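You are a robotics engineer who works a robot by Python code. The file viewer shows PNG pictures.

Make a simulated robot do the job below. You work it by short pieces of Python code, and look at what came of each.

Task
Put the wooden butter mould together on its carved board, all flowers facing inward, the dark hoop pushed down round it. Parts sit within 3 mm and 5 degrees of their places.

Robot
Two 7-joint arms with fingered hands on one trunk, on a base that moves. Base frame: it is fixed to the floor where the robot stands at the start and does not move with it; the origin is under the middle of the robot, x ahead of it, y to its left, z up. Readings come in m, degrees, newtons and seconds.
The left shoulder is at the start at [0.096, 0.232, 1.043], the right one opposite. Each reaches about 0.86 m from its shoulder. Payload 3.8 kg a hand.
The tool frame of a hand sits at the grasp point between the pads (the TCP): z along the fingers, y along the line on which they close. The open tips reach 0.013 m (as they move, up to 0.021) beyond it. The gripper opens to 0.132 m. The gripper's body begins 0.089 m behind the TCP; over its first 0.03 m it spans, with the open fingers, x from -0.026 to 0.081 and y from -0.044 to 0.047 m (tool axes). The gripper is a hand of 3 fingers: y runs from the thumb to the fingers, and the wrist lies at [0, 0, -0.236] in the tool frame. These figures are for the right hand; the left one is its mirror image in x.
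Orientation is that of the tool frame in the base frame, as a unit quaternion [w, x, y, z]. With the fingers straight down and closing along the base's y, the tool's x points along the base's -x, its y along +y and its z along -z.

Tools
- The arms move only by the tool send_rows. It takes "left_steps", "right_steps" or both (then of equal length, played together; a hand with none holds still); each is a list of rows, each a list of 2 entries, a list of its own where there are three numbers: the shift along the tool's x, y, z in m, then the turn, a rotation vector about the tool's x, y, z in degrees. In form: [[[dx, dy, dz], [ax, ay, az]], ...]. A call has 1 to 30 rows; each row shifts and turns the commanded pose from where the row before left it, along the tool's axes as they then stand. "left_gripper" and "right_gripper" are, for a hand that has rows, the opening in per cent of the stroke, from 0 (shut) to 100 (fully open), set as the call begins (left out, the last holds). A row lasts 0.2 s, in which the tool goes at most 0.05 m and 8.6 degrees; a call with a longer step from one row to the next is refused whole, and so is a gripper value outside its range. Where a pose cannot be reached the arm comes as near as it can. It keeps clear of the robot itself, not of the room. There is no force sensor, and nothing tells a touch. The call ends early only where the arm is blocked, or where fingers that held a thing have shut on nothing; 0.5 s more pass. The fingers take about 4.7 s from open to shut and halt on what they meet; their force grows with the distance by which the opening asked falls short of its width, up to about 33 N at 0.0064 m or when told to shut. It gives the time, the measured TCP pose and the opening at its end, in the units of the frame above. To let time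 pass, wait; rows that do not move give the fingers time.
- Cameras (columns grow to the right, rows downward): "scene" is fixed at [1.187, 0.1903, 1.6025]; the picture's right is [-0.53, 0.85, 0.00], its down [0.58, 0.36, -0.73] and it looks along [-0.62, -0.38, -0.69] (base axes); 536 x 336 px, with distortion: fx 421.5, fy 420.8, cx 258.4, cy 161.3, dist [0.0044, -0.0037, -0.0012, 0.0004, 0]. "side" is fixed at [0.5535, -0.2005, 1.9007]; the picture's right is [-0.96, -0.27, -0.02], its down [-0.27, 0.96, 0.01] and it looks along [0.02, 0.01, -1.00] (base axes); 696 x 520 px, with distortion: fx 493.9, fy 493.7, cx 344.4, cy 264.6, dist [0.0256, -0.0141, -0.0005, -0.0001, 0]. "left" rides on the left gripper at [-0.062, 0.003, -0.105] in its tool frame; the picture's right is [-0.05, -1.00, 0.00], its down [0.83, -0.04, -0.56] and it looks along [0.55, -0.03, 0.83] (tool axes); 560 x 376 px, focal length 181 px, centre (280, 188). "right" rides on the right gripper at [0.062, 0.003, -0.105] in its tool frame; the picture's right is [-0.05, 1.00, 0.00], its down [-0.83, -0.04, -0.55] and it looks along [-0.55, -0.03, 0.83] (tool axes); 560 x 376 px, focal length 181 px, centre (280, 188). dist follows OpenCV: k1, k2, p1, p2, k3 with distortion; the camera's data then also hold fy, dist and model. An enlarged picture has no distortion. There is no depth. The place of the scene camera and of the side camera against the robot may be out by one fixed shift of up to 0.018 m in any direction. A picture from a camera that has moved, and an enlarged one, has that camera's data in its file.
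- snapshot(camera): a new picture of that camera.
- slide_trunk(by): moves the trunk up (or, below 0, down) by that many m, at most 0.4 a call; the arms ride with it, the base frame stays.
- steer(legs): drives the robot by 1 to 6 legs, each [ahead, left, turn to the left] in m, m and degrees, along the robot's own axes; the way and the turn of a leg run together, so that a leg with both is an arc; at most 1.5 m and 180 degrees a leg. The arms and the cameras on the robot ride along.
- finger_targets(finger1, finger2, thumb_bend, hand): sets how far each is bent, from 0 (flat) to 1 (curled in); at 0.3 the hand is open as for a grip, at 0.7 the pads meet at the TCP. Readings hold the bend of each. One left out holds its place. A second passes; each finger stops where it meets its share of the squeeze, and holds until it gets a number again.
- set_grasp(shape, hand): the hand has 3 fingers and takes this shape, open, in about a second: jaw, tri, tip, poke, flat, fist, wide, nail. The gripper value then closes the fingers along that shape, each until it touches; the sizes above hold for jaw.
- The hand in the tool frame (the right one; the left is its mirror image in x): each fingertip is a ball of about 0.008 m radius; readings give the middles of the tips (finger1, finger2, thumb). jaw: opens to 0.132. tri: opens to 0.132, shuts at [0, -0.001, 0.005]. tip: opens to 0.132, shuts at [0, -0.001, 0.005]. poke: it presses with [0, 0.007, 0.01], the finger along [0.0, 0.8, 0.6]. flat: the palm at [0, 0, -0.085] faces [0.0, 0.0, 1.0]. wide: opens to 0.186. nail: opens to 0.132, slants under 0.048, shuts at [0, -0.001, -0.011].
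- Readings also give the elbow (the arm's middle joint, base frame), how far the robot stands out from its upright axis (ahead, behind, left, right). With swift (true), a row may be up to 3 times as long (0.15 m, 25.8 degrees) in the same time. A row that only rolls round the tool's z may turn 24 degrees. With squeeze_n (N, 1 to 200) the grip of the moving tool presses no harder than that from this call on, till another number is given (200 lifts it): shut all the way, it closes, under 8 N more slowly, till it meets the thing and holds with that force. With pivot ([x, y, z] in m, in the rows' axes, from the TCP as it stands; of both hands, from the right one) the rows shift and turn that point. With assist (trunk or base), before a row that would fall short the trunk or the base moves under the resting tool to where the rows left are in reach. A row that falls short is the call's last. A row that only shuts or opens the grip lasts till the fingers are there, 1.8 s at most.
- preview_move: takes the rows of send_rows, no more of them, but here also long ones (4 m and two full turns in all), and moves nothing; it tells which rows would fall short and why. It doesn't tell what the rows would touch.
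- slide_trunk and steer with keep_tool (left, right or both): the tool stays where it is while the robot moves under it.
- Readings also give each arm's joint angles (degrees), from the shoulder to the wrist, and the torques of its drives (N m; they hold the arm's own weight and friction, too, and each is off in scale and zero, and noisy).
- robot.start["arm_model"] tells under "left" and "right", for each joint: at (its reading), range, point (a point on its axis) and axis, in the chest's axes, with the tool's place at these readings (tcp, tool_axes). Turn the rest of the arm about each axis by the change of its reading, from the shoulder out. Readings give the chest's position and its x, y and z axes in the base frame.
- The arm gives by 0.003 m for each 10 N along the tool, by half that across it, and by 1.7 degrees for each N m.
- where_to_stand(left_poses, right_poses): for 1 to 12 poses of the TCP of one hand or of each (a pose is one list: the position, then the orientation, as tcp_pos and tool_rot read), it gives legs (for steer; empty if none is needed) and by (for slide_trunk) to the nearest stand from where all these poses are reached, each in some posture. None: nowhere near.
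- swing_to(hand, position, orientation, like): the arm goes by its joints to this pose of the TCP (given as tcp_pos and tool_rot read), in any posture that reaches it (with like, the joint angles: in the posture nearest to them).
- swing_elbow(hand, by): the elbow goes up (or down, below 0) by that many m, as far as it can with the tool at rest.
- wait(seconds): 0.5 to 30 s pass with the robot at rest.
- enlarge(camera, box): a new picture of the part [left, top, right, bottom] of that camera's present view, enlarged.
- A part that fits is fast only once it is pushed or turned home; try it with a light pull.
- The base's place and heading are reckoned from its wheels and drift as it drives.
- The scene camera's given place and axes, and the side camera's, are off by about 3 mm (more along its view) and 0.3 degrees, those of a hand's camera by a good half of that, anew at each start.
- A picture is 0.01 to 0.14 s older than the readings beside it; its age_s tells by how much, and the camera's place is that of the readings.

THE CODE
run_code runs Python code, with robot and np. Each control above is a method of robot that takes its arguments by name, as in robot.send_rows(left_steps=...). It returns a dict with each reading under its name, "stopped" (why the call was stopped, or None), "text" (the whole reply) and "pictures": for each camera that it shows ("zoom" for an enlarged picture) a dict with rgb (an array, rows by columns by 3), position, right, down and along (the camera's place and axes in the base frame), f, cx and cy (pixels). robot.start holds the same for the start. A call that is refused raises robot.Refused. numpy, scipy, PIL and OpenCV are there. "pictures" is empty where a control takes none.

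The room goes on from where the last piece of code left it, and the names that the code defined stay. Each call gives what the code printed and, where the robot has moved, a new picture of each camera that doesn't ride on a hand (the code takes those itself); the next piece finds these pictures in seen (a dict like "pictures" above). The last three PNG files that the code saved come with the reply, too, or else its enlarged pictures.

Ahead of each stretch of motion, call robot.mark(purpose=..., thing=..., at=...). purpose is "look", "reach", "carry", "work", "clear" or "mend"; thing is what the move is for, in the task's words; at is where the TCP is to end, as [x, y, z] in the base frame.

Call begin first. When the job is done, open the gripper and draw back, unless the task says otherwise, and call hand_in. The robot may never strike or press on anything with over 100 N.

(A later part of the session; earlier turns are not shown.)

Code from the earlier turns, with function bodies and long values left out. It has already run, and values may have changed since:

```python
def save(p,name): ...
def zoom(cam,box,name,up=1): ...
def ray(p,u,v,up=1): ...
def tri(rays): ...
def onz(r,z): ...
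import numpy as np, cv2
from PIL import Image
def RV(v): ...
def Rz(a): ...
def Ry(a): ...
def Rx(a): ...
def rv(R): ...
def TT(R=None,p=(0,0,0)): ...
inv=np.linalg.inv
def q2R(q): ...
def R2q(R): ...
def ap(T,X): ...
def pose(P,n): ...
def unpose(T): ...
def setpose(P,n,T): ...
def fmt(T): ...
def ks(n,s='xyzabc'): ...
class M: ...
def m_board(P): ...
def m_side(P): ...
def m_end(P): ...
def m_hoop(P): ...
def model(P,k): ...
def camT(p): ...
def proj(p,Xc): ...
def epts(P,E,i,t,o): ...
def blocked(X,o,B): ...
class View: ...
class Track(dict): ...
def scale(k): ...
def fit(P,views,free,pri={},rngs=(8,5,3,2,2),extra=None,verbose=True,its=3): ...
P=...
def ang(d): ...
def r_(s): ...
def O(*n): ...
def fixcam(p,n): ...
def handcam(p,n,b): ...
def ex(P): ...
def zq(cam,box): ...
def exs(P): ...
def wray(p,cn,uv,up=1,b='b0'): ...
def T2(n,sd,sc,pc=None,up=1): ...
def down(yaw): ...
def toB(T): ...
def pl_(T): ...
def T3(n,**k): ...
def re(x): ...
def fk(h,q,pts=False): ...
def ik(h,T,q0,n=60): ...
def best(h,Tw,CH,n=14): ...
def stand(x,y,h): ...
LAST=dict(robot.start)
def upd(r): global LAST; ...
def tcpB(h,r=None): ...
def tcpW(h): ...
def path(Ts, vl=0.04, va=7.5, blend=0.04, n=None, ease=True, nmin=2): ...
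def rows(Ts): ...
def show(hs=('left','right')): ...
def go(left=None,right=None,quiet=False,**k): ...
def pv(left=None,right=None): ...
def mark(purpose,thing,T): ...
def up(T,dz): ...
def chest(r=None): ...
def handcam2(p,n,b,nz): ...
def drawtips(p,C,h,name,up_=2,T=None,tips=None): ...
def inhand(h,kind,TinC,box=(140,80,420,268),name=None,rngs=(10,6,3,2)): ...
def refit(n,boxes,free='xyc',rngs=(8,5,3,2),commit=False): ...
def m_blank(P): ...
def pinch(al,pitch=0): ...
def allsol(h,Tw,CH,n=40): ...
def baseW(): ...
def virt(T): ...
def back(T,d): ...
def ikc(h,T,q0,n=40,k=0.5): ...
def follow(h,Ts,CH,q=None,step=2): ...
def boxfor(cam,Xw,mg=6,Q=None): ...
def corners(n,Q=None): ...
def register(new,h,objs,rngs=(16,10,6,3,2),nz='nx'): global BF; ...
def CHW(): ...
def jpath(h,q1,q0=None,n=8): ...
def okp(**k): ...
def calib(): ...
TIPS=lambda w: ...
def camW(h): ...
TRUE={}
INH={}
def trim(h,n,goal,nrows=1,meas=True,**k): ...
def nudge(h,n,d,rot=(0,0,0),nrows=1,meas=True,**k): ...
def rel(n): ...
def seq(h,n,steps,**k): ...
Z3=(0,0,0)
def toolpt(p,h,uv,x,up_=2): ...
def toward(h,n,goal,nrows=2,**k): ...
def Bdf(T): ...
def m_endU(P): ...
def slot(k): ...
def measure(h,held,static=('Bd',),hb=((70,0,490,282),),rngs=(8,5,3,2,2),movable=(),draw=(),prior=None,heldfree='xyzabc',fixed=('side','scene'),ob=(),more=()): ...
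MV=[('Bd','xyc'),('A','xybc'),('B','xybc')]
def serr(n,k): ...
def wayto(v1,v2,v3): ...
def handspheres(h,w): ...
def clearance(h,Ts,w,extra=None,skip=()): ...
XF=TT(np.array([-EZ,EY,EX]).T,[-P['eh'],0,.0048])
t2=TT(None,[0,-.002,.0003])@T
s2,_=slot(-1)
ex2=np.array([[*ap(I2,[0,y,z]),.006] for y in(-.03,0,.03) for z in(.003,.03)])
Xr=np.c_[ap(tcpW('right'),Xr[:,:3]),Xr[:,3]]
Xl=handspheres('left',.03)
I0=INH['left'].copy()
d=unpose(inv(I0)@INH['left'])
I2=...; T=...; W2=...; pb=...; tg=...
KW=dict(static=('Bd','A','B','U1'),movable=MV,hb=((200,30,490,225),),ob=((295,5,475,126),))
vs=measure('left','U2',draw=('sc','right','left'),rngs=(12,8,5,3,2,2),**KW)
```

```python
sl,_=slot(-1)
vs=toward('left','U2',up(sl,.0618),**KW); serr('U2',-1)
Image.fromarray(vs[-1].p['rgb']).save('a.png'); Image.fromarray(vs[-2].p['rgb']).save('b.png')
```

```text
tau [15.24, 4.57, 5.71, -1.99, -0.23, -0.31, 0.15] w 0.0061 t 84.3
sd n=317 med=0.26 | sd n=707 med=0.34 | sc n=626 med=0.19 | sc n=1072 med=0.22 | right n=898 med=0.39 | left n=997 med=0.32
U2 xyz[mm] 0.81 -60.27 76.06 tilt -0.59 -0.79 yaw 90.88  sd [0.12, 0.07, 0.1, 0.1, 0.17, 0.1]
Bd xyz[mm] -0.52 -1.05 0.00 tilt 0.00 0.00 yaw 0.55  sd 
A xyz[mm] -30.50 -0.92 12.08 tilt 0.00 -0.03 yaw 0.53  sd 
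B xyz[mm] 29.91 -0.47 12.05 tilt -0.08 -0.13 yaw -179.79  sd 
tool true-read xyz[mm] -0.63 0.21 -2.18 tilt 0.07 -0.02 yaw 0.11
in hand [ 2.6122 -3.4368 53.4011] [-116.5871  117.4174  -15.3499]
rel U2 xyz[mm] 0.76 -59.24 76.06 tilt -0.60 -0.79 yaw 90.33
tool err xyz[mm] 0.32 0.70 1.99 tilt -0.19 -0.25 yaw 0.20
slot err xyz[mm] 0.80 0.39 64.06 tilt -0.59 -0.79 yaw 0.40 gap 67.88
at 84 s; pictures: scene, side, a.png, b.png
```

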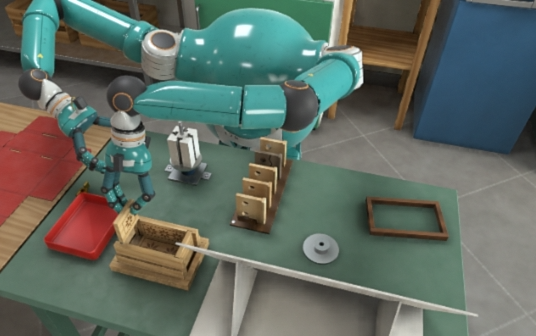

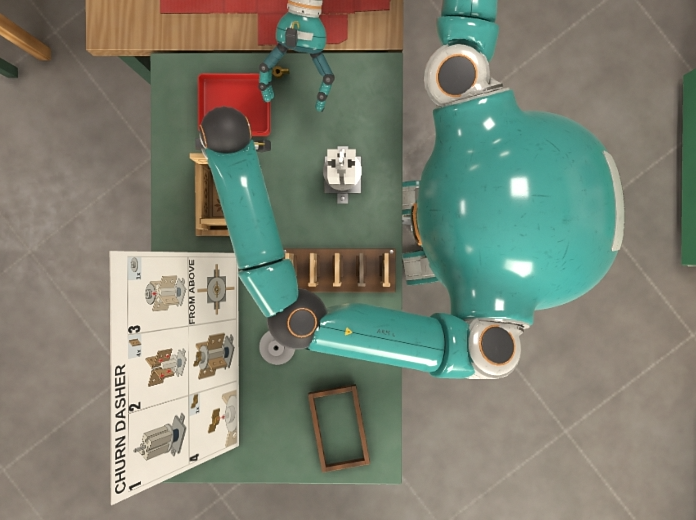

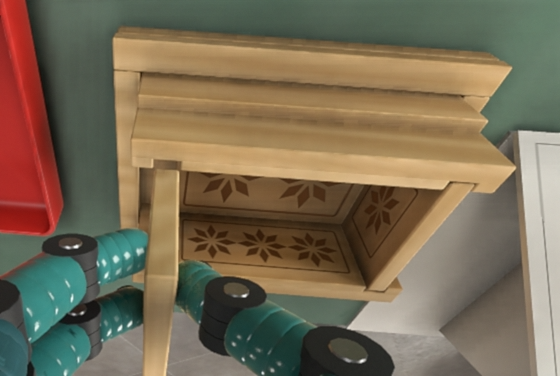

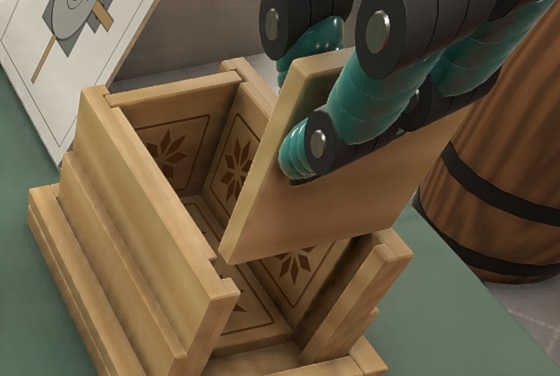

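```python
vs=seq('left','U2',[((-.7,-.35,-3.0),(.2,.3,-.2))],**KW); serr('U2',-1)
Image.fromarray(vs[-1].p['rgb']).save('a.png'); Image.fromarray(vs[-2].p['rgb']).save('b.png')
```

```text
tau [15.61, 4.93, 5.72, -1.37, -0.23, -0.26, 0.18] w 0.0061 t 84.8
sd n=333 med=0.22 | sd n=696 med=0.33 | sc n=620 med=0.20 | sc n=1067 med=0.22 | right n=881 med=0.37 | left n=986 med=0.35
U2 xyz[mm] 0.10 -60.44 72.15 tilt -0.28 -0.08 yaw 90.87  sd [0.12, 0.07, 0.1, 0.1, 0.17, 0.11]
Bd xyz[mm] -0.53 -1.05 0.00 tilt 0.00 0.00 yaw 0.54  sd 
A xyz[mm] -30.49 -0.92 12.08 tilt 0.00 -0.06 yaw 0.53  sd 
B xyz[mm] 29.90 -0.49 12.05 tilt -0.08 -0.13 yaw -179.81  sd 
tool true-read xyz[mm] -1.09 0.52 -0.47 tilt 0.01 -0.03 yaw -0.11
in hand [ 2.5825 -3.4047 53.4476] [-116.572   117.3868  -15.4534]
rel U2 xyz[mm] 0.07 -59.39 72.15 tilt -0.29 -0.08 yaw 90.33
tool err xyz[mm] 0.32 0.02 -0.74 tilt 0.14 0.35 yaw 0.20
slot err xyz[mm] 0.12 0.23 60.15 tilt -0.28 -0.08 yaw 0.40 gap 67.87
at 85 s; pictures: scene, side, a.png, b.png
```

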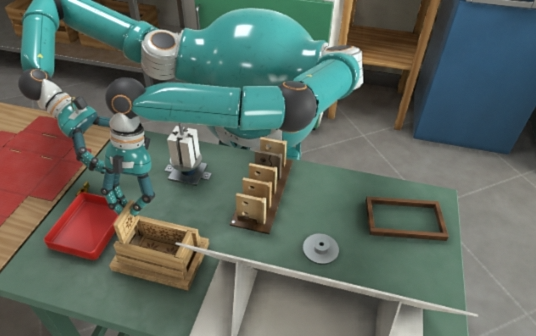

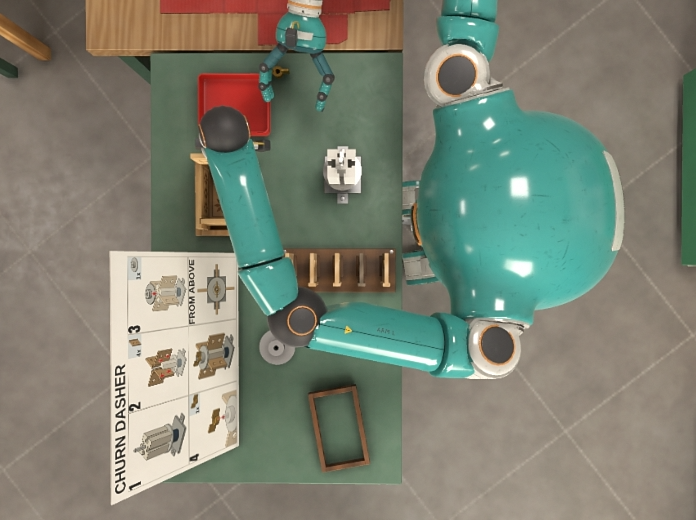

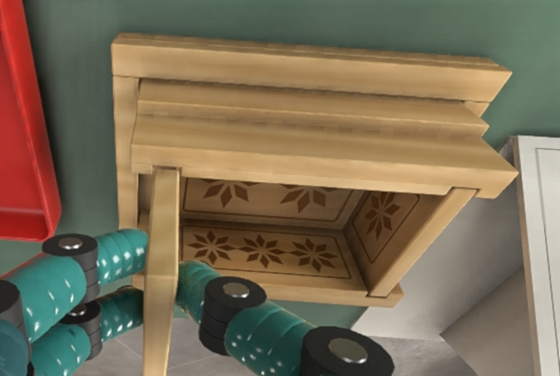

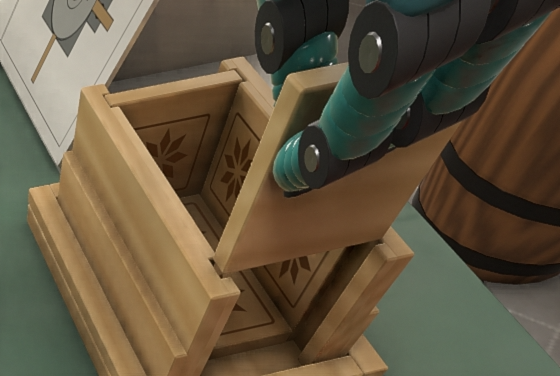

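```python
vs=seq('left','U2',[((0,-.1,-2.0),Z3),((0,-.1,-2.5),Z3)],**KW); serr('U2',-1)
for t in LAST['left_fingertips']: print('tip in plate frame',ap(inv(pose(P,'U2'))@TRUE['left'],t))
Image.fromarray(vs[-1].p['rgb']).save('a.png'); Image.fromarray(vs[-2].p['rgb']).save('b.png')
```

```text
tau [15.42, 4.84, 5.69, -1.5, -0.23, -0.26, 0.18] w 0.0061 t 85.5
sd n=333 med=0.28 | sd n=713 med=0.34 | sc n=638 med=0.17 | sc n=1064 med=0.21 | right n=856 med=0.39 | left n=957 med=0.35
U2 xyz[mm] 0.08 -60.53 68.28 tilt -0.26 -0.09 yaw 90.85  sd [0.13, 0.07, 0.1, 0.1, 0.18, 0.11]
Bd xyz[mm] -0.56 -1.06 0.00 tilt 0.00 0.00 yaw 0.53  sd 
A xyz[mm] -30.53 -0.94 12.08 tilt 0.00 -0.04 yaw 0.52  sd 
B xyz[mm] 29.87 -0.50 12.05 tilt -0.08 -0.12 yaw -179.81  sd 
tool true-read xyz[mm] -1.58 0.79 0.18 tilt 0.21 -0.10 yaw 0.03
in hand [ 2.5451 -3.4083 53.4596] [-116.5856  117.349   -15.3934]
rel U2 xyz[mm] 0.09 -59.47 68.28 tilt -0.26 -0.09 yaw 90.32
tool err xyz[mm] 0.01 0.13 0.65 tilt -0.02 -0.00 yaw -0.00
slot err xyz[mm] 0.12 0.17 56.28 tilt -0.26 -0.09 yaw 0.37 gap 67.88
tip in plate frame [-0.0112  0.028   0.0427]
tip in plate frame [-0.0116  0.0053  0.049 ]
tip in plate frame [0.011  0.0175 0.0459]
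at 85 s; pictures: scene, side, a.png, b.png
```

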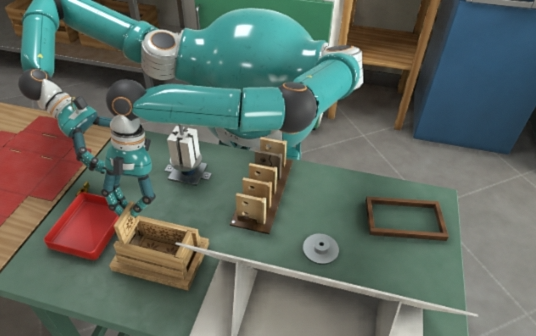

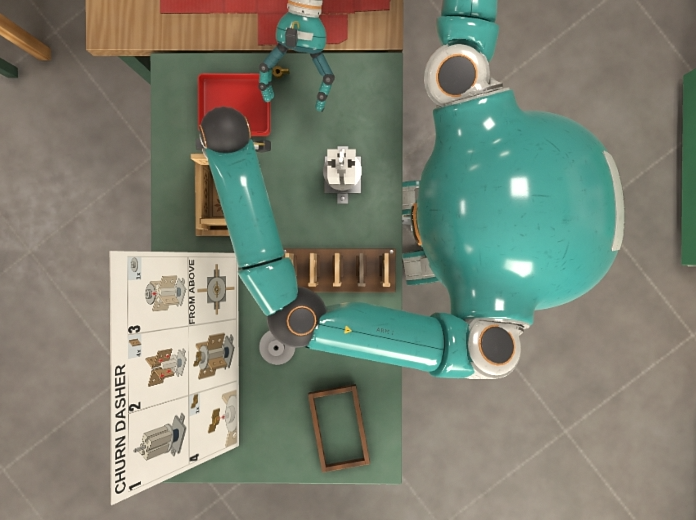

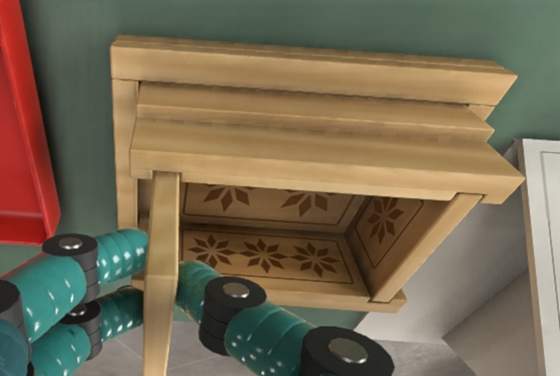

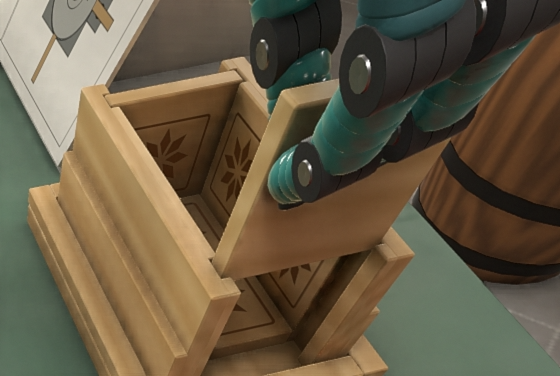

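```python
def seq(h,n,steps,gk={},**k):
    T=TRUE[h]; To=pose(P,n); I=inv(To)@T; Ts=[T]
    for d,rot in steps:
        To=TT(RV(rot)@To[:3,:3],To[:3,3]+np.array(d)/1000); Ts.append(To@I)
    go(**{h:Ts},quiet=True,**gk); print('tau',LAST[h+'_joint torques'],'w',LAST[h+'_width'],'t',LAST['time'])
    setpose(P,n,To); TRUE[h]=Ts[-1]; vs=measure(h,n,**k); rel(n); print('tool err',fmt(TT(TRUE[h][:3,:3]@Ts[-1][:3,:3].T,TRUE[h][:3,3]-Ts[-1][:3,3]))); return vs
vs=seq('left','U2',[((0,-.2,-7),Z3),((0,-.3,-11),Z3),((0,-.2,-7),Z3)],gk=dict(squeeze_n=4),**KW); serr('U2',-1)
print(LAST['left_fingertips'],LAST['left_bend'])
Image.fromarray(vs[-1].p['rgb']).save('a.png'); Image.fromarray(vs[-2].p['rgb']).save('b.png')
```

```text
tau [16.39, 4.63, 6.13, -1.38, -0.09, -0.35, 0.15] w 0.0063 t 86.5
sd n=367 med=0.28 | sd n=750 med=0.35 | sc n=639 med=0.17 | sc n=1015 med=0.20 | right n=674 med=0.44 | left n=850 med=0.45
U2 xyz[mm] 0.56 -61.27 43.50 tilt 0.39 0.18 yaw 90.84  sd [0.18, 0.09, 0.11, 0.12, 0.23, 0.13]
Bd xyz[mm] -0.56 -1.07 0.00 tilt 0.00 0.00 yaw 0.51  sd 
A xyz[mm] -30.54 -1.32 12.08 tilt 0.00 -0.04 yaw 0.48  sd 
B xyz[mm] 29.94 -0.51 12.05 tilt -0.08 0.06 yaw -179.76  sd 
tool true-read xyz[mm] -0.10 0.48 -0.29 tilt 0.08 -0.01 yaw 0.06
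in hand [ 2.345  -4.3071 54.0407] [-116.2312  116.8581  -14.9578]
rel U2 xyz[mm] 0.58 -60.21 43.50 tilt 0.39 0.18 yaw 90.33
tool err xyz[mm] 0.50 -0.91 0.88 tilt 0.01 0.00 yaw -0.04
slot err xyz[mm] 0.47 -0.39 31.50 tilt 0.39 0.18 yaw 0.05 gap 68.25
[[-0.0115, 0.0098, 0.0049], [0.0121, 0.0102, 0.0056], [0.0001, -0.0125, 0.0044]] [0.69, 0.69, 0.67]
at 86 s; pictures: scene, side, a.png, b.png
```

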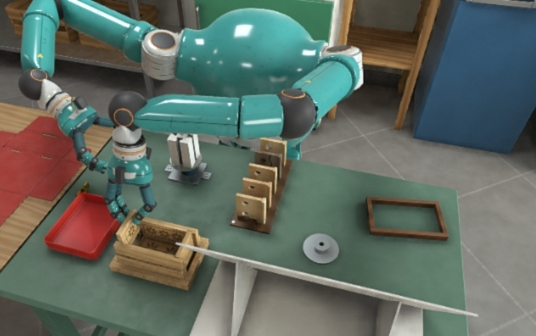

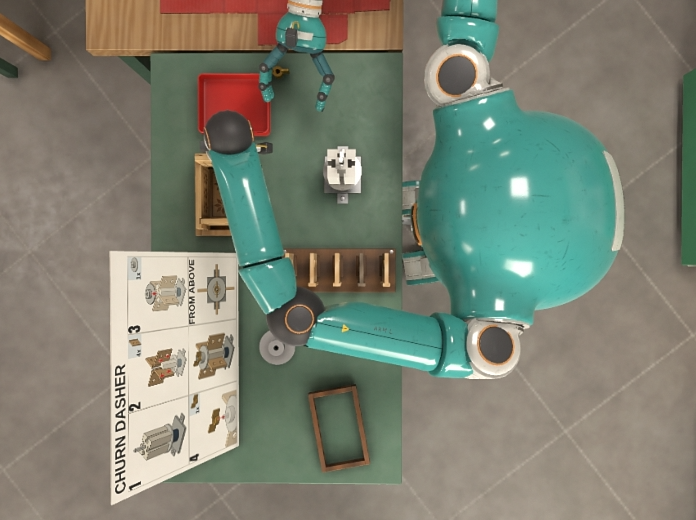

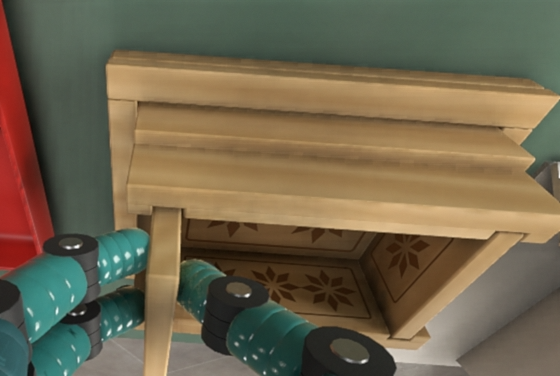

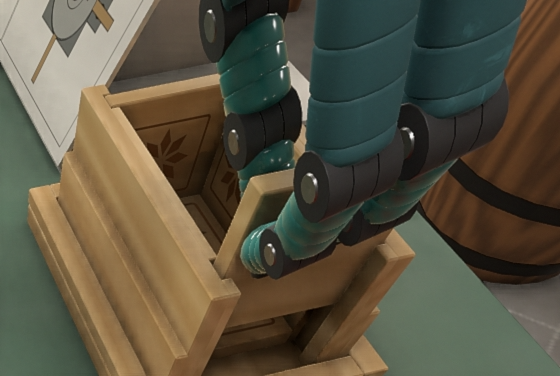

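```python
r=upd(robot.finger_targets(finger1=0.54,hand='left')); show(['left'])
vs=measure('left','U2',**KW); serr('U2',-1); rel('U2'); rel('A'); rel('B')
Image.fromarray(vs[-1].p['rgb']).save('a.png'); Image.fromarray(vs[-2].p['rgb']).save('b.png'); Image.fromarray(vs[2].p['rgb']).save('c.png')
```

```text
t 87.4 stopped None chest [0.335, -0.3586, 1.033] base [0.2885, -0.3763, 21.3]
left xyz[mm] -17.78 -62.99 94.74 tilt -2.47 -17.43 yaw -179.48 w 0.0148 bend [0.66, 0.69, 0.68] 
  tips [[-0.012, 0.0147, 0.0044], [0.0124, 0.0107, 0.0052], [0.0001, -0.0125, 0.0044]] 
  q [134.9, 18.7, -76.7, 70.0, -93.3, 86.4, 166.2] tau [15.88, 4.67, 6.11, -1.59, -0.14, -0.41, 0.19] elbowW [-0.1901  0.2285  0.2973]
sd n=384 med=0.27 | sd n=763 med=0.31 | sc n=633 med=0.16 | sc n=1003 med=0.18 | right n=669 med=0.46 | left n=861 med=0.45
U2 xyz[mm] 0.13 -60.94 43.59 tilt 1.23 0.64 yaw 91.69  sd [0.16, 0.08, 0.1, 0.11, 0.22, 0.13]
Bd xyz[mm] -0.56 -1.06 0.00 tilt 0.00 0.00 yaw 0.50  sd 
A xyz[mm] -30.61 -1.79 12.08 tilt 0.00 0.05 yaw 0.46  sd 
B xyz[mm] 29.93 -0.51 12.05 tilt -0.08 -0.01 yaw -179.75  sd 
tool true-read xyz[mm] -0.08 0.34 -0.45 tilt -0.01 -0.05 yaw 0.14
in hand [ 1.9496 -4.6656 54.4765] [-114.7192  117.0207  -14.2077]
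slot err xyz[mm] 0.08 0.17 31.59 tilt 1.23 0.64 yaw 0.51 gap 68.17
rel U2 xyz[mm] 0.17 -59.89 43.59 tilt 1.23 0.63 yaw 91.19
rel A xyz[mm] -30.05 -0.46 12.08 tilt 0.00 0.05 yaw -0.04
rel B xyz[mm] 30.50 0.29 12.05 tilt -0.08 -0.01 yaw 179.75
at 87 s; pictures: scene, side, a.png, b.png, c.png
```

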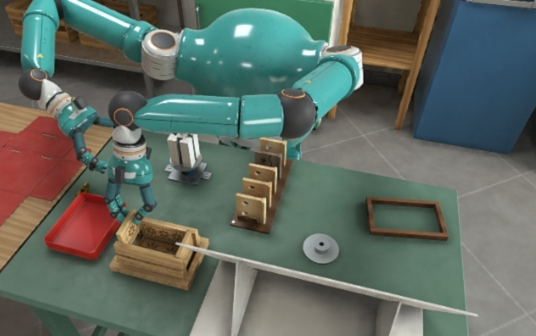

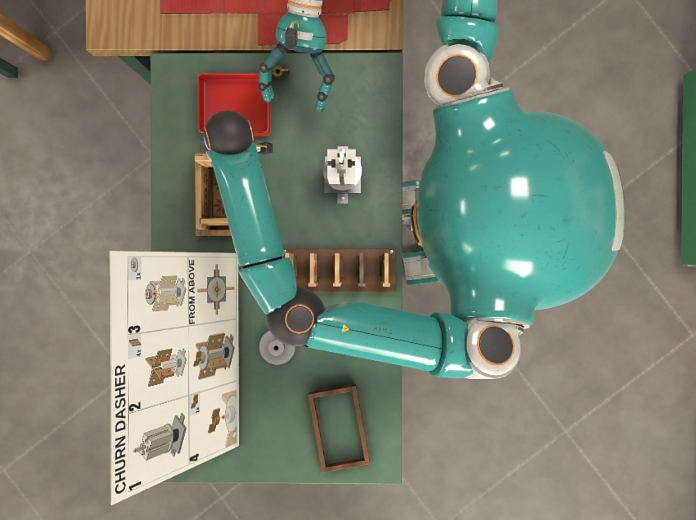

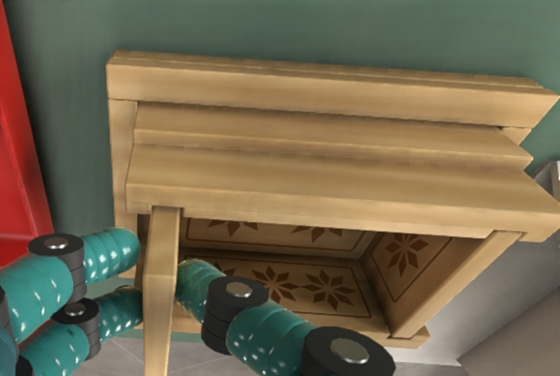

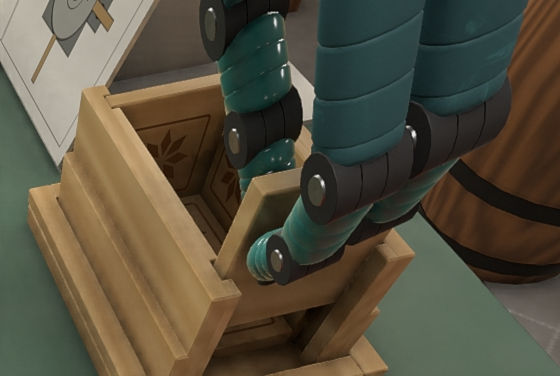

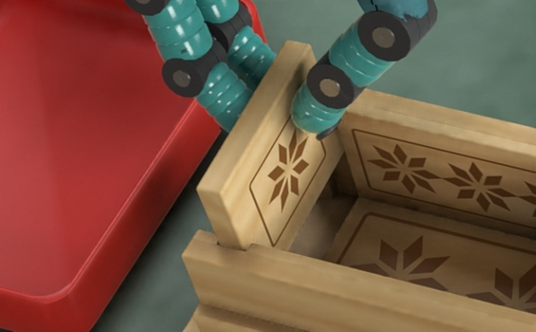

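```python
p=zq('left',[140,80,420,268]); Image.fromarray(p['rgb']).save('a.png'); print(r['text'][-400:])
r=upd(robot.finger_targets(finger1=0.52,hand='left')); show(['left'])
vs=measure('left','U2',**KW); serr('U2',-1); rel('U2'); rel('A'); rel('B')
Image.fromarray(zq('left',[140,80,420,268])['rgb']).save('b.png'); Image.fromarray(vs[-2].p['rgb']).save('c.png')
```

```text
, 130.2, -17.9, 47.4, -171.1]
right_joint torques: [2.84, 2.81, 5.89, -1.06, 0.42, -0.12, 0.06]
right_elbow: [0.5302, -0.8613, 1.1376]
trunk travel left (down, up): [-0.331, 0.151]
robot x, y, heading: [0.2885, -0.3763, 21.3]
stands out: [0.566, 0.281, 0.306, 0.612]
chest position: [0.335, -0.3586, 1.033]
chest axes: [[0.8038, 0.3137, -0.5054], [-0.3636, 0.9316, -0.0001], [0.4708, 0.1838, 0.8629]]
t 88.3 stopped None chest [0.335, -0.3586, 1.033] base [0.2885, -0.3763, 21.3]
left xyz[mm] -17.78 -62.99 94.74 tilt -2.47 -17.43 yaw -179.48 w 0.0184 bend [0.64, 0.69, 0.68] 
  tips [[-0.0122, 0.0178, 0.0046], [0.0124, 0.0107, 0.0052], [0.0001, -0.0125, 0.0044]] 
  q [134.9, 18.7, -76.7, 70.0, -93.3, 86.4, 166.2] tau [15.94, 4.5, 6.15, -1.62, -0.15, -0.39, 0.18] elbowW [-0.1897  0.2264  0.2947]
sd n=392 med=0.27 | sd n=767 med=0.31 | sc n=639 med=0.17 | sc n=1010 med=0.20 | right n=677 med=0.46 | left n=879 med=0.43
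U2 xyz[mm] 0.15 -60.95 43.59 tilt 1.18 0.64 yaw 91.70  sd [0.16, 0.08, 0.1, 0.11, 0.22, 0.13]
Bd xyz[mm] -0.55 -1.06 0.00 tilt 0.00 0.00 yaw 0.51  sd 
A xyz[mm] -30.60 -1.81 12.08 tilt 0.00 0.06 yaw 0.47  sd 
B xyz[mm] 29.98 -0.49 12.05 tilt -0.08 -0.04 yaw -179.73  sd 
tool true-read xyz[mm] -0.09 0.24 -0.45 tilt -0.04 -0.04 yaw 0.14
in hand [ 1.9682 -4.6009 54.4845] [-114.6959  117.04    -14.2298]
slot err xyz[mm] 0.07 0.17 31.59 tilt 1.18 0.64 yaw 0.49 gap 68.18
rel U2 xyz[mm] 0.17 -59.90 43.59 tilt 1.19 0.63 yaw 91.19
rel A xyz[mm] -30.06 -0.49 12.08 tilt 0.00 0.06 yaw -0.04
rel B xyz[mm] 30.52 0.29 12.05 tilt -0.08 -0.04 yaw 179.76
at 88 s; pictures: scene, side, a.png, b.png, c.png
```

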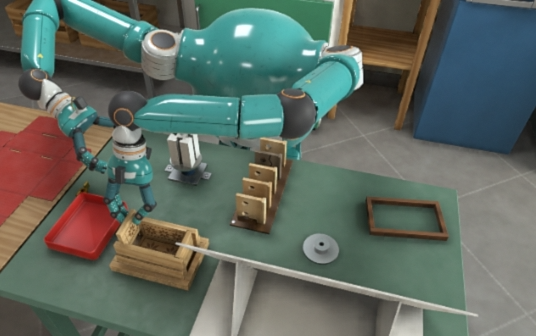

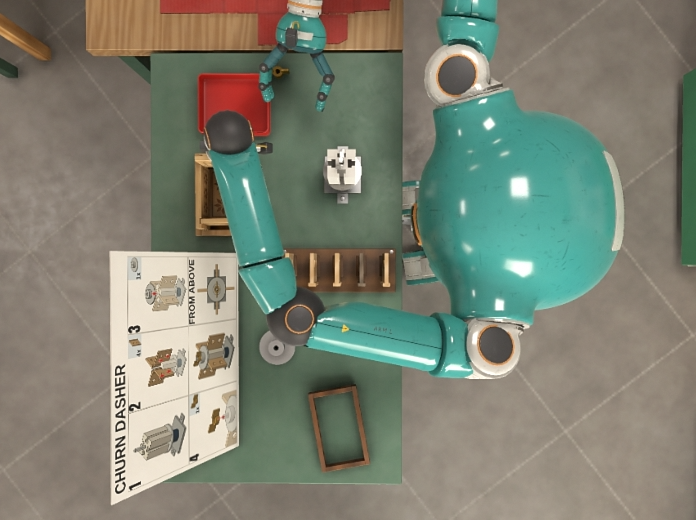

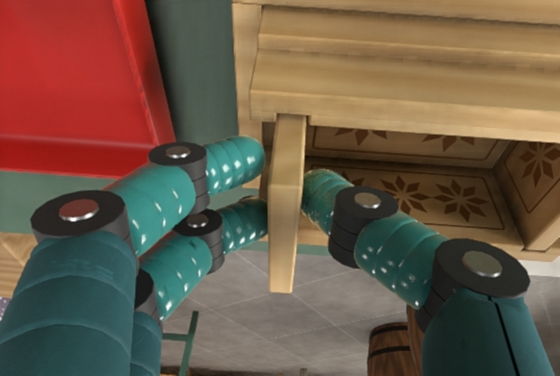

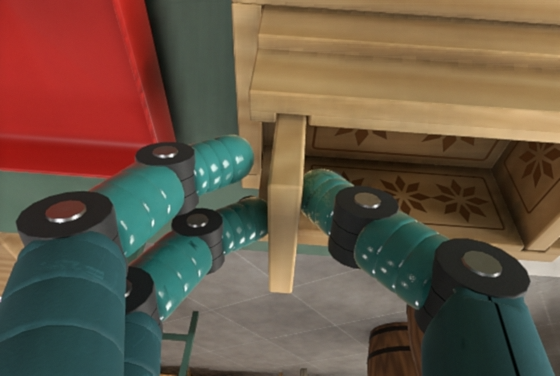

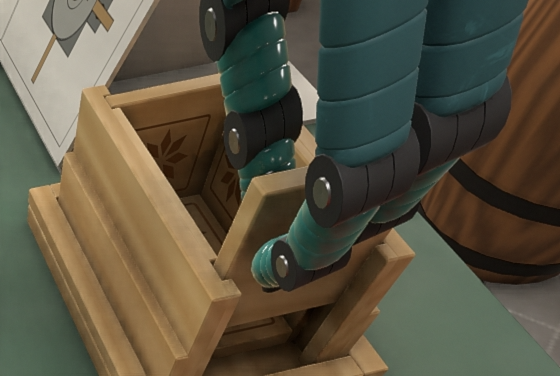

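```python
r=upd(robot.finger_targets(finger1=0.42,hand='left')); show(['left'])
vs=measure('left','U2',**KW); serr('U2',-1)
Image.fromarray(zq('left',[140,80,420,268])['rgb']).save('b.png')
```

```text
t 89.2 stopped None chest [0.335, -0.3586, 1.033] base [0.2885, -0.3763, 21.3]
left xyz[mm] -17.78 -62.99 94.74 tilt -2.47 -17.43 yaw -179.48 w 0.0266 bend [0.58, 0.69, 0.68] 
  tips [[-0.0122, 0.0269, 0.0072], [0.0124, 0.0107, 0.0052], [0.0001, -0.0125, 0.0044]] 
  q [134.9, 18.7, -76.7, 70.0, -93.3, 86.4, 166.2] tau [16.04, 4.51, 6.21, -1.61, -0.14, -0.39, 0.19] elbowW [-0.1897  0.2264  0.2947]
sd n=386 med=0.26 | sd n=764 med=0.31 | sc n=643 med=0.17 | sc n=1020 med=0.20 | right n=682 med=0.49 | left n=888 med=0.43
U2 xyz[mm] 0.18 -60.97 43.57 tilt 1.16 0.60 yaw 91.72  sd [0.16, 0.08, 0.1, 0.11, 0.22, 0.13]
Bd xyz[mm] -0.55 -1.06 0.00 tilt 0.00 0.00 yaw 0.51  sd 
A xyz[mm] -30.59 -1.81 12.08 tilt 0.00 0.04 yaw 0.47  sd 
B xyz[mm] 29.98 -0.50 12.05 tilt -0.08 -0.06 yaw -179.72  sd 
tool true-read xyz[mm] -0.10 0.25 -0.45 tilt -0.04 -0.03 yaw 0.14
in hand [ 1.984  -4.5948 54.5054] [-114.7004  117.083   -14.2068]
slot err xyz[mm] 0.10 0.16 31.57 tilt 1.16 0.60 yaw 0.51 gap 68.19
at 89 s; pictures: scene, side, b.png
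```

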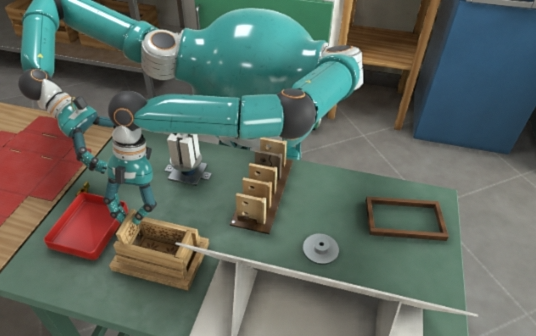

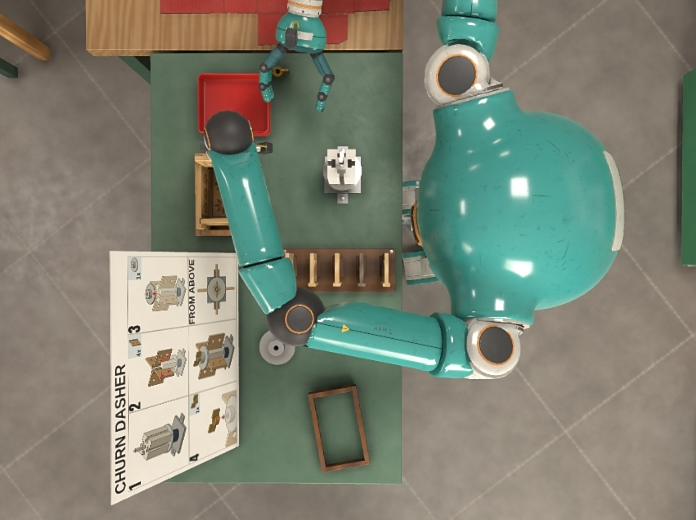

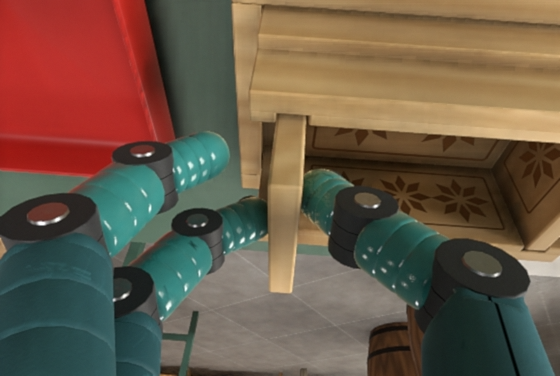

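```python
vs=seq('left','U2',[((0,-.5,-6),(-.4,-.2,-.2)),((0,-.5,-9),(-.4,-.2,-.2)),((0,-.2,-6),Z3)],**KW); serr('U2',-1); rel('A'); rel('B')
print(LAST['left_fingertips'],LAST['left_bend'])
Image.fromarray(vs[-1].p['rgb']).save('a.png'); Image.fromarray(vs[-2].p['rgb']).save('b.png'); Image.fromarray(vs[2].p['rgb']).save('c.png')
```

```text
tau [15.75, 4.9, 6.03, -1.13, -0.14, -0.37, 0.22] w 0.0275 t 90.3
sd n=408 med=0.23 | sd n=743 med=0.31 | sc n=637 med=0.17 | sc n=977 med=0.23 | right n=540 med=0.54 | left n=722 med=0.48
U2 xyz[mm] 0.52 -61.57 22.76 tilt 0.09 -0.00 yaw 92.39  sd [0.26, 0.11, 0.15, 0.13, 0.31, 0.16]
Bd xyz[mm] -0.60 -1.54 0.00 tilt 0.00 0.00 yaw 0.60  sd 
A xyz[mm] -30.60 -2.26 12.08 tilt 0.00 -0.03 yaw 0.56  sd 
B xyz[mm] 29.98 -0.90 12.05 tilt -0.08 -0.11 yaw -179.66  sd 
tool true-read xyz[mm] -1.19 -1.07 -2.04 tilt 0.15 -0.03 yaw 0.24
in hand [ 2.567  -4.6854 54.5518] [-113.779   118.6672  -14.2085]
rel U2 xyz[mm] 0.49 -60.04 22.76 tilt 0.09 -0.00 yaw 91.79
tool err xyz[mm] -0.10 0.32 0.11 tilt 0.24 0.14 yaw -0.09
slot err xyz[mm] 0.43 -0.03 10.76 tilt 0.09 -0.00 yaw 1.12 gap 68.20
rel A xyz[mm] -30.01 -0.41 12.08 tilt -0.00 -0.03 yaw -0.04
rel B xyz[mm] 30.59 0.32 12.05 tilt -0.08 -0.11 yaw 179.74
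[[-0.0116, 0.028, 0.0069], [0.0128, 0.0101, 0.0048], [0.0001, -0.0125, 0.0044]] [0.57, 0.69, 0.68]
at 90 s; pictures: scene, side, a.png, b.png, c.png
```

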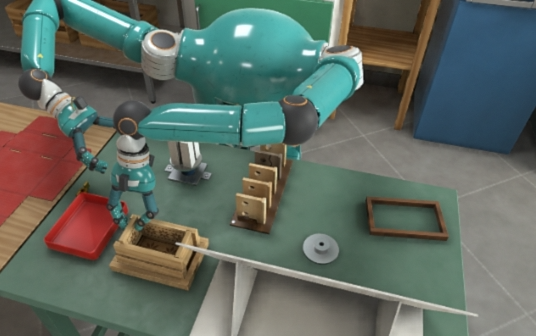

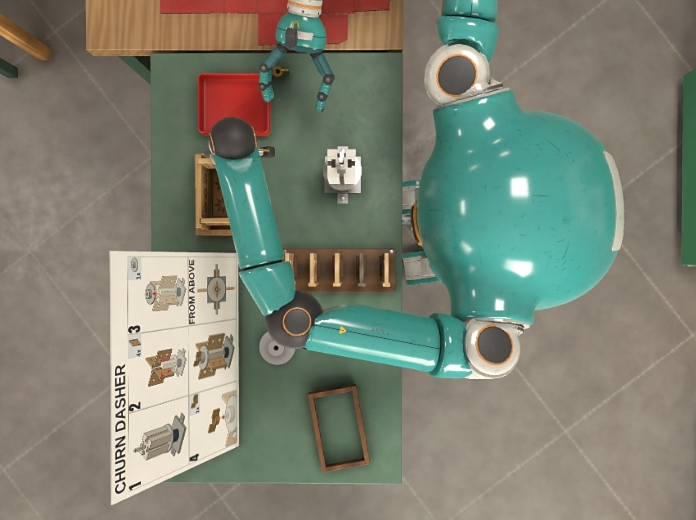

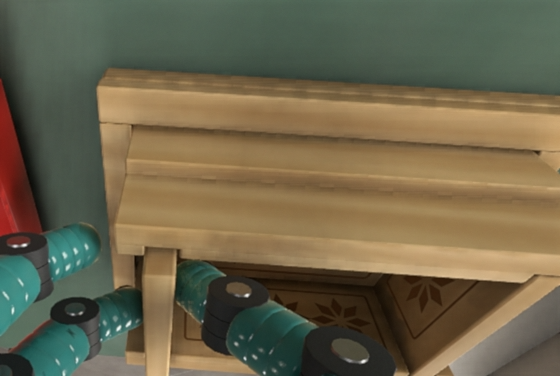

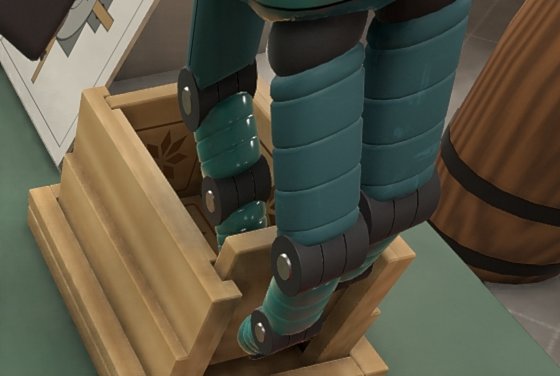

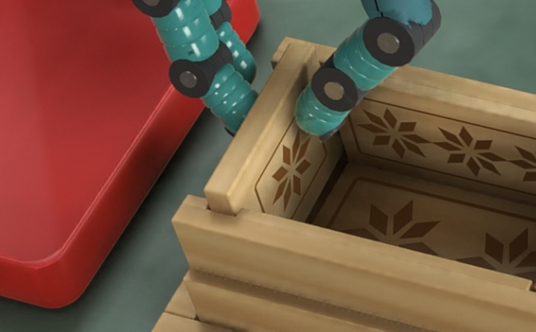

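```python
vs=seq('left','U2',[((0,-.8,-2),(-.8,0,-.3)),((0,0,-4),Z3)],**KW); serr('U2',-1); rel('A'); rel('B')
print(LAST['left_fingertips'],LAST['left_bend'])
Image.fromarray(vs[-1].p['rgb']).save('a.png'); Image.fromarray(vs[-2].p['rgb']).save('b.png'); Image.fromarray(vs[2].p['rgb']).save('c.png')
```

```text
tau [15.47, 3.59, 6.12, -1.15, -0.16, -0.49, 0.22] w 0.0276 t 91.0
sd n=414 med=0.26 | sd n=729 med=0.33 | sc n=643 med=0.18 | sc n=948 med=0.22 | right n=482 med=0.57 | left n=649 med=0.65
U2 xyz[mm] -0.29 -62.43 16.94 tilt -0.07 0.76 yaw 92.04  sd [0.28, 0.12, 0.16, 0.13, 0.33, 0.18]
Bd xyz[mm] -0.66 -2.05 0.00 tilt 0.00 0.00 yaw 0.67  sd 
A xyz[mm] -30.68 -2.77 12.08 tilt 0.00 0.01 yaw 0.62  sd 
B xyz[mm] 29.88 -1.35 12.05 tilt -0.08 -0.18 yaw -179.58  sd 
tool true-read xyz[mm] -2.34 0.98 -2.94 tilt 0.11 -0.03 yaw 0.12
in hand [ 1.7742 -5.3853 54.5978] [-113.2516  117.2576  -14.3622]
rel U2 xyz[mm] -0.34 -60.38 16.94 tilt -0.06 0.76 yaw 91.37
tool err xyz[mm] -0.37 -0.62 0.41 tilt -0.24 -0.33 yaw 0.27
slot err xyz[mm] -0.35 -0.40 4.94 tilt -0.07 0.76 yaw 0.71 gap 68.07
rel A xyz[mm] -30.03 -0.37 12.08 tilt 0.00 0.01 yaw -0.06
rel B xyz[mm] 30.54 0.34 12.05 tilt -0.08 -0.18 yaw 179.75
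[[-0.0116, 0.028, 0.0069], [0.0128, 0.0101, 0.0048], [0.0001, -0.0125, 0.0044]] [0.57, 0.69, 0.68]
at 91 s; pictures: scene, side, a.png, b.png, c.png
```

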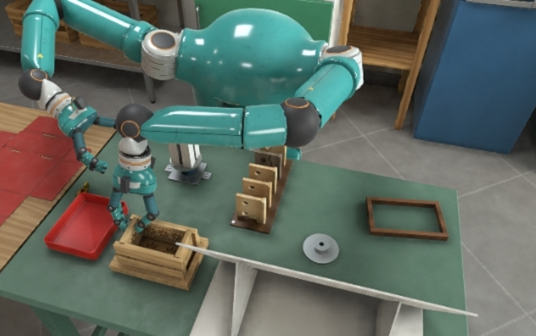

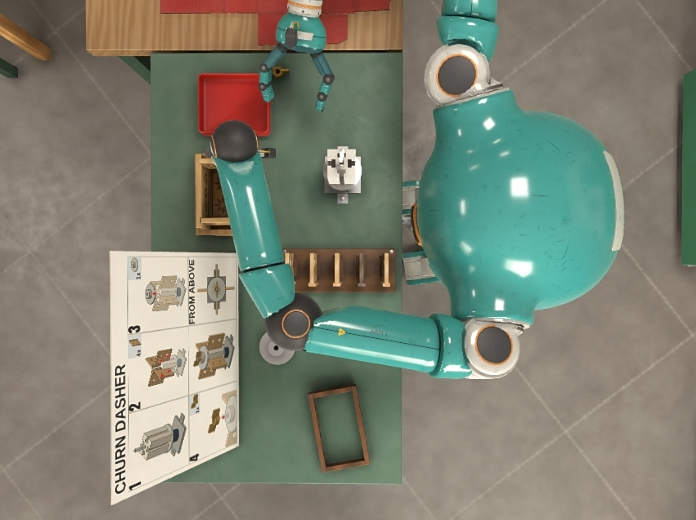

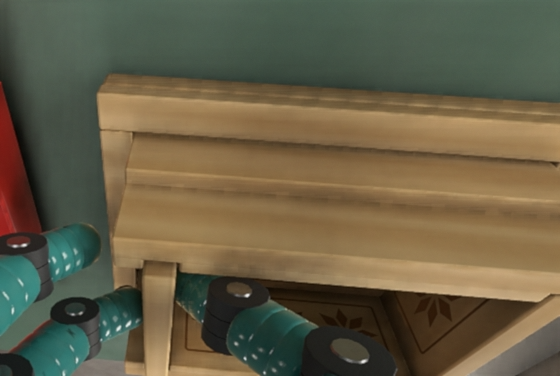

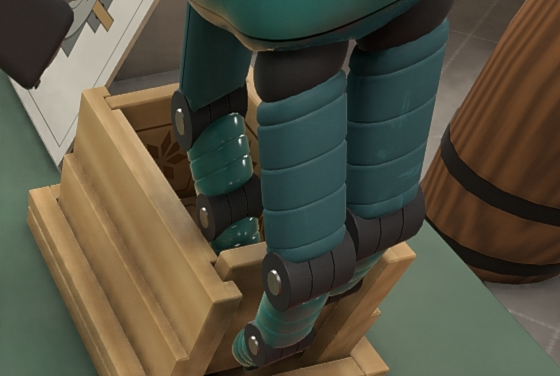

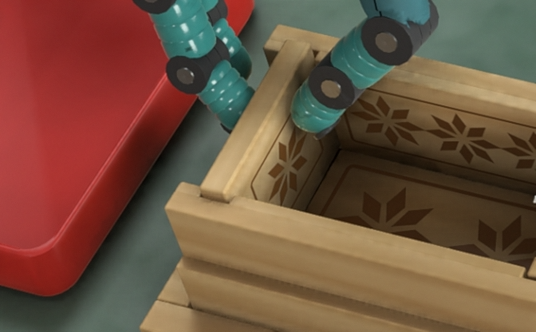

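```python
T=TRUE['left']; gH=TT(down(P['H.c']+180),[P['H.x'],P['H.y']+.0001,.0148])
pa=path([T,TT(None,[.002,0,.06])@T,TT(down(235)@Ry(-8),[-.13,.17,.155]),TT(None,[.02,-.05,.085])@gH,up(gH,.05),up(gH,.03)],vl=.042,blend=.03)
clearance('left',pa[:3],.05); clearance('left',pa[3:],.125); follow('left',pa,CHW(),step=4)
if okp(left=pa+[gH]):
    mark('clear','end plate of the butter mould',up(T,.06))
    go(left=[T,T,T],left_gripper=36,squeeze_n=12)
    P['U2.z']=.0125
    vs=measure('left','U2',**KW); serr('U2',-1); rel('A'); rel('B')
    Image.fromarray(vs[-2].p['rgb']).save('b.png'); Image.fromarray(vs[2].p['rgb']).save('c.png')
```

```text
{'table': (54, 0), 'tray': (34, 0), 'sideA': (-1, 0), 'sideB': (34, 0)}
{'table': (32, 16), 'rack': (37, 8), 'hoop': (16, 16), 'sideA': (46, 0)}
0 [-0.02 -0.06  0.07] e0.0 [ 125.   17.  -66.   74. -106.   92.  167.] elbow [-0.18  0.23  0.24] j6 [-0.09 -0.05  0.29]
4 [-0.05  0.01  0.14] e0.0 [133.  32. -70.  82. -85.  95. 154.] elbow [-0.19  0.3   0.31] j6 [-0.09  0.02  0.37]
8 [-0.12  0.15  0.15] e0.0 [144.  54. -87.  97. -59.  95. 125.] elbow [-0.24  0.41  0.37] j6 [-0.1   0.14  0.39]
12 [-0.18  0.3   0.13] e0.0 [141.  83. -88. 120. -64.  95.  94.] elbow [-0.34  0.54  0.35] j6 [-0.17  0.29  0.36]
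16 [-0.23  0.45  0.1 ] e0.0 [134. 114. -90. 126. -71.  94.  46.] elbow [-0.49  0.6   0.3 ] j6 [-0.23  0.45  0.33]
19 [-0.25  0.5   0.04] e0.0 [129. 122. -96. 126. -77.  87.  35.] elbow [-0.53  0.6   0.29] j6 [-0.25  0.5   0.28]
20 every row is in reach
t 92.3 stopped None chest [0.335, -0.3587, 1.033] base [0.2885, -0.3763, 21.3]
left xyz[mm] -15.93 -63.42 66.14 tilt -4.34 -18.00 yaw -179.81 w 0.0474 bend [0.55, 0.56, 0.56] 
  tips [[-0.012, 0.0333, 0.006], [0.0115, 0.0325, 0.0048], [-0.0007, -0.0333, 0.0035]] 
  q [131.9, 19.8, -77.6, 73.8, -95.8, 82.8, 168.3] tau [15.8, 4.87, 6.18, -1.42, -0.14, -0.2, 0.16] elbowW [-0.1846  0.2355  0.2824]
sd n=423 med=0.25 | sd n=722 med=0.26 | sc n=657 med=0.19 | sc n=926 med=0.21 | right n=467 med=0.51 | left n=658 med=0.56
U2 xyz[mm] -0.33 -62.89 11.66 tilt -0.43 0.04 yaw 91.44  sd [0.28, 0.25, 0.15, 0.26, 0.33, 0.21]
Bd xyz[mm] -0.67 -2.04 0.00 tilt 0.00 0.00 yaw 0.68  sd 
A xyz[mm] -30.69 -2.79 12.08 tilt 0.00 -0.02 yaw 0.62  sd 
B xyz[mm] 29.96 -1.29 12.05 tilt -0.08 -0.25 yaw -179.60  sd 
tool true-read xyz[mm] -2.43 0.95 -3.01 tilt 0.14 0.04 yaw 0.13
in hand [ 0.4127 -5.5777 59.4518] [-114.3804  117.2776  -14.2903]
slot err xyz[mm] -0.36 -0.89 -0.34 tilt -0.43 0.04 yaw 0.06 gap 68.10
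rel A xyz[mm] -30.03 -0.39 12.08 tilt -0.00 -0.02 yaw -0.07
rel B xyz[mm] 30.64 0.39 12.05 tilt -0.08 -0.25 yaw 179.71
at 92 s; pictures: scene, side, b.png, c.png
```

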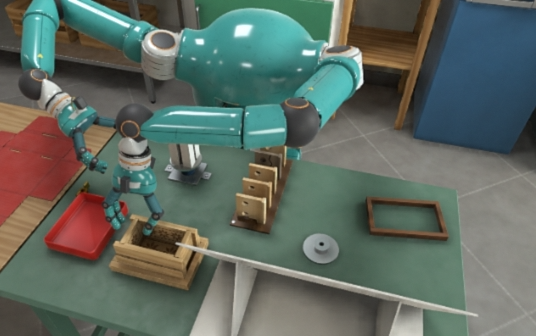

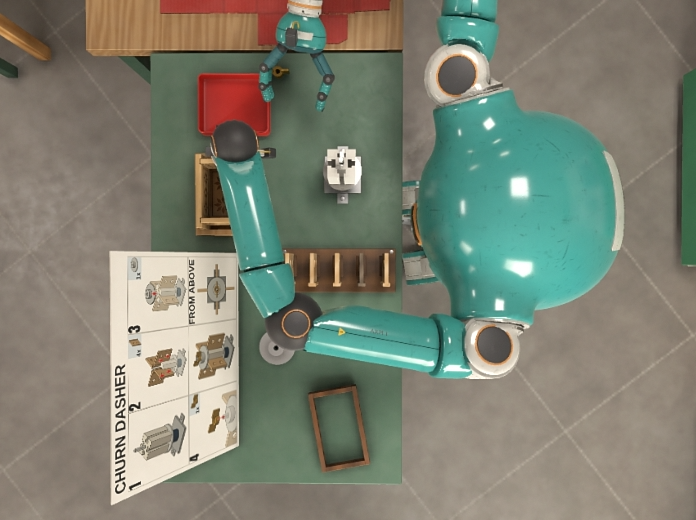

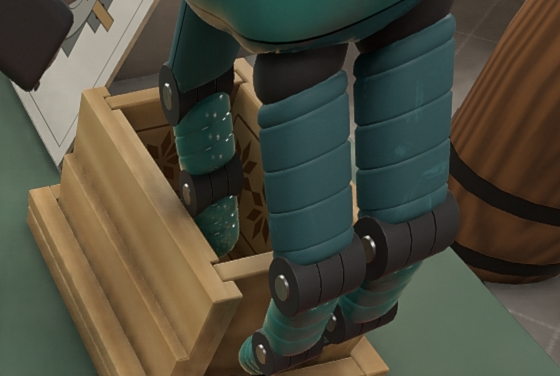

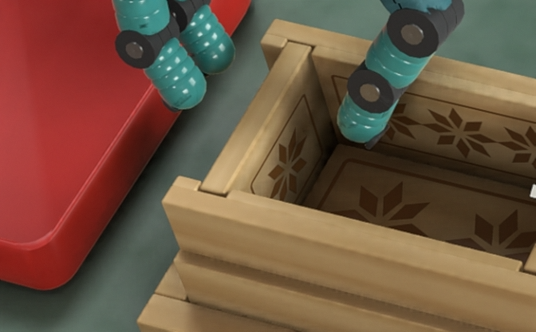

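```python
if okp(left=pa):
    mark('reach','dark hoop',gH)
    go(left=pa,left_gripper=94)
    vs=measure('left','H',static=(),heldfree='xyc',hb=((70,20,490,302),)); print(fmt(inv(gH)@TRUE['left']))
    drawtips(vs[-1].p,vs[-1].cam(P),'left','a.png',2,T=TRUE['left'],tips=TIPS(LAST['left_width']))
    vs=measure(None,'U2',static=('Bd','A','B','U1'),movable=MV+[('U1','xyc')],draw=('sd',)); rel('U1'); rel('U2'); rel('A'); rel('B')
    def topc():
        return np.vstack([ap(pose(P,n),[[-P['st'],k*P['sL'],.06] for k in(1,-1)]) for n in 'AB'])
    print(ap(inv(pose(P,'Bd')),topc())*1000)
```

```text
19 every row is in reach
t 96.5 stopped None chest [0.3353, -0.3583, 1.0319] base [0.2885, -0.3763, 21.3]
left xyz[mm] -248.09 504.63 42.54 tilt -0.16 0.01 yaw 100.67 w 0.1234 bend [0.32, 0.32, 0.33] 
  tips [[-0.0123, 0.0695, 0.0049], [0.0122, 0.0703, 0.0055], [0.0, -0.0711, 0.0039]] 
  q [105.2, 122.3, -75.2, 125.4, -73.1, 81.5, 33.5] tau [2.76, 2.95, 5.7, -1.76, 0.02, -0.05, 0.21] elbowW [-0.5329  0.5922  0.3158]
sd n=351 med=0.30 | sc n=522 med=0.36 | left n=444 med=0.13
H xyz[mm] -252.33 502.09 0.00 tilt 0.00 0.00 yaw 10.71  sd [0.04, 0.04, 0.04]
tool true-read xyz[mm] -0.86 2.04 -1.33 tilt -0.10 0.13 yaw 0.12
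in hand [ 2.3611  2.4834 43.8907] [-126.8991  127.2309   -0.1637]
xyz[mm] -2.39 -2.61 -29.07 tilt -0.14 0.29 yaw 0.17
sd n=885 med=0.28 | sd n=1464 med=0.28 | sc n=716 med=0.16 | sc n=1002 med=0.19
U2 xyz[mm] -0.36 -62.84 11.74 tilt -0.42 0.14 yaw 91.36  sd [0.33, 0.25, 0.24, 0.24, 0.4, 0.21]
Bd xyz[mm] -0.68 -2.05 0.00 tilt 0.00 0.00 yaw 0.67  sd 
A xyz[mm] -30.68 -2.82 12.08 tilt 0.00 -0.04 yaw 0.56  sd 
B xyz[mm] 29.89 -1.33 12.05 tilt -0.08 -0.18 yaw -179.62  sd 
U1 xyz[mm] -1.38 58.52 12.00 tilt 0.00 0.00 yaw -88.62  sd 
rel U1 xyz[mm] 0.01 60.58 12.00 tilt 0.00 0.00 yaw -89.29
rel U2 xyz[mm] -0.39 -60.79 11.74 tilt -0.42 0.15 yaw 90.68
rel A xyz[mm] -30.01 -0.41 12.08 tilt -0.00 -0.04 yaw -0.12
rel B xyz[mm] 30.58 0.36 12.05 tilt -0.08 -0.18 yaw 179.71
[[-41.6923  74.4301  72.0712]
 [-41.9962 -75.2094  72.0722]
 [ 41.8095 -74.4313  72.1876]
 [ 42.5658  75.2066  71.9815]]
at 97 s; pictures: scene, side, a.png, m_sd.png
```

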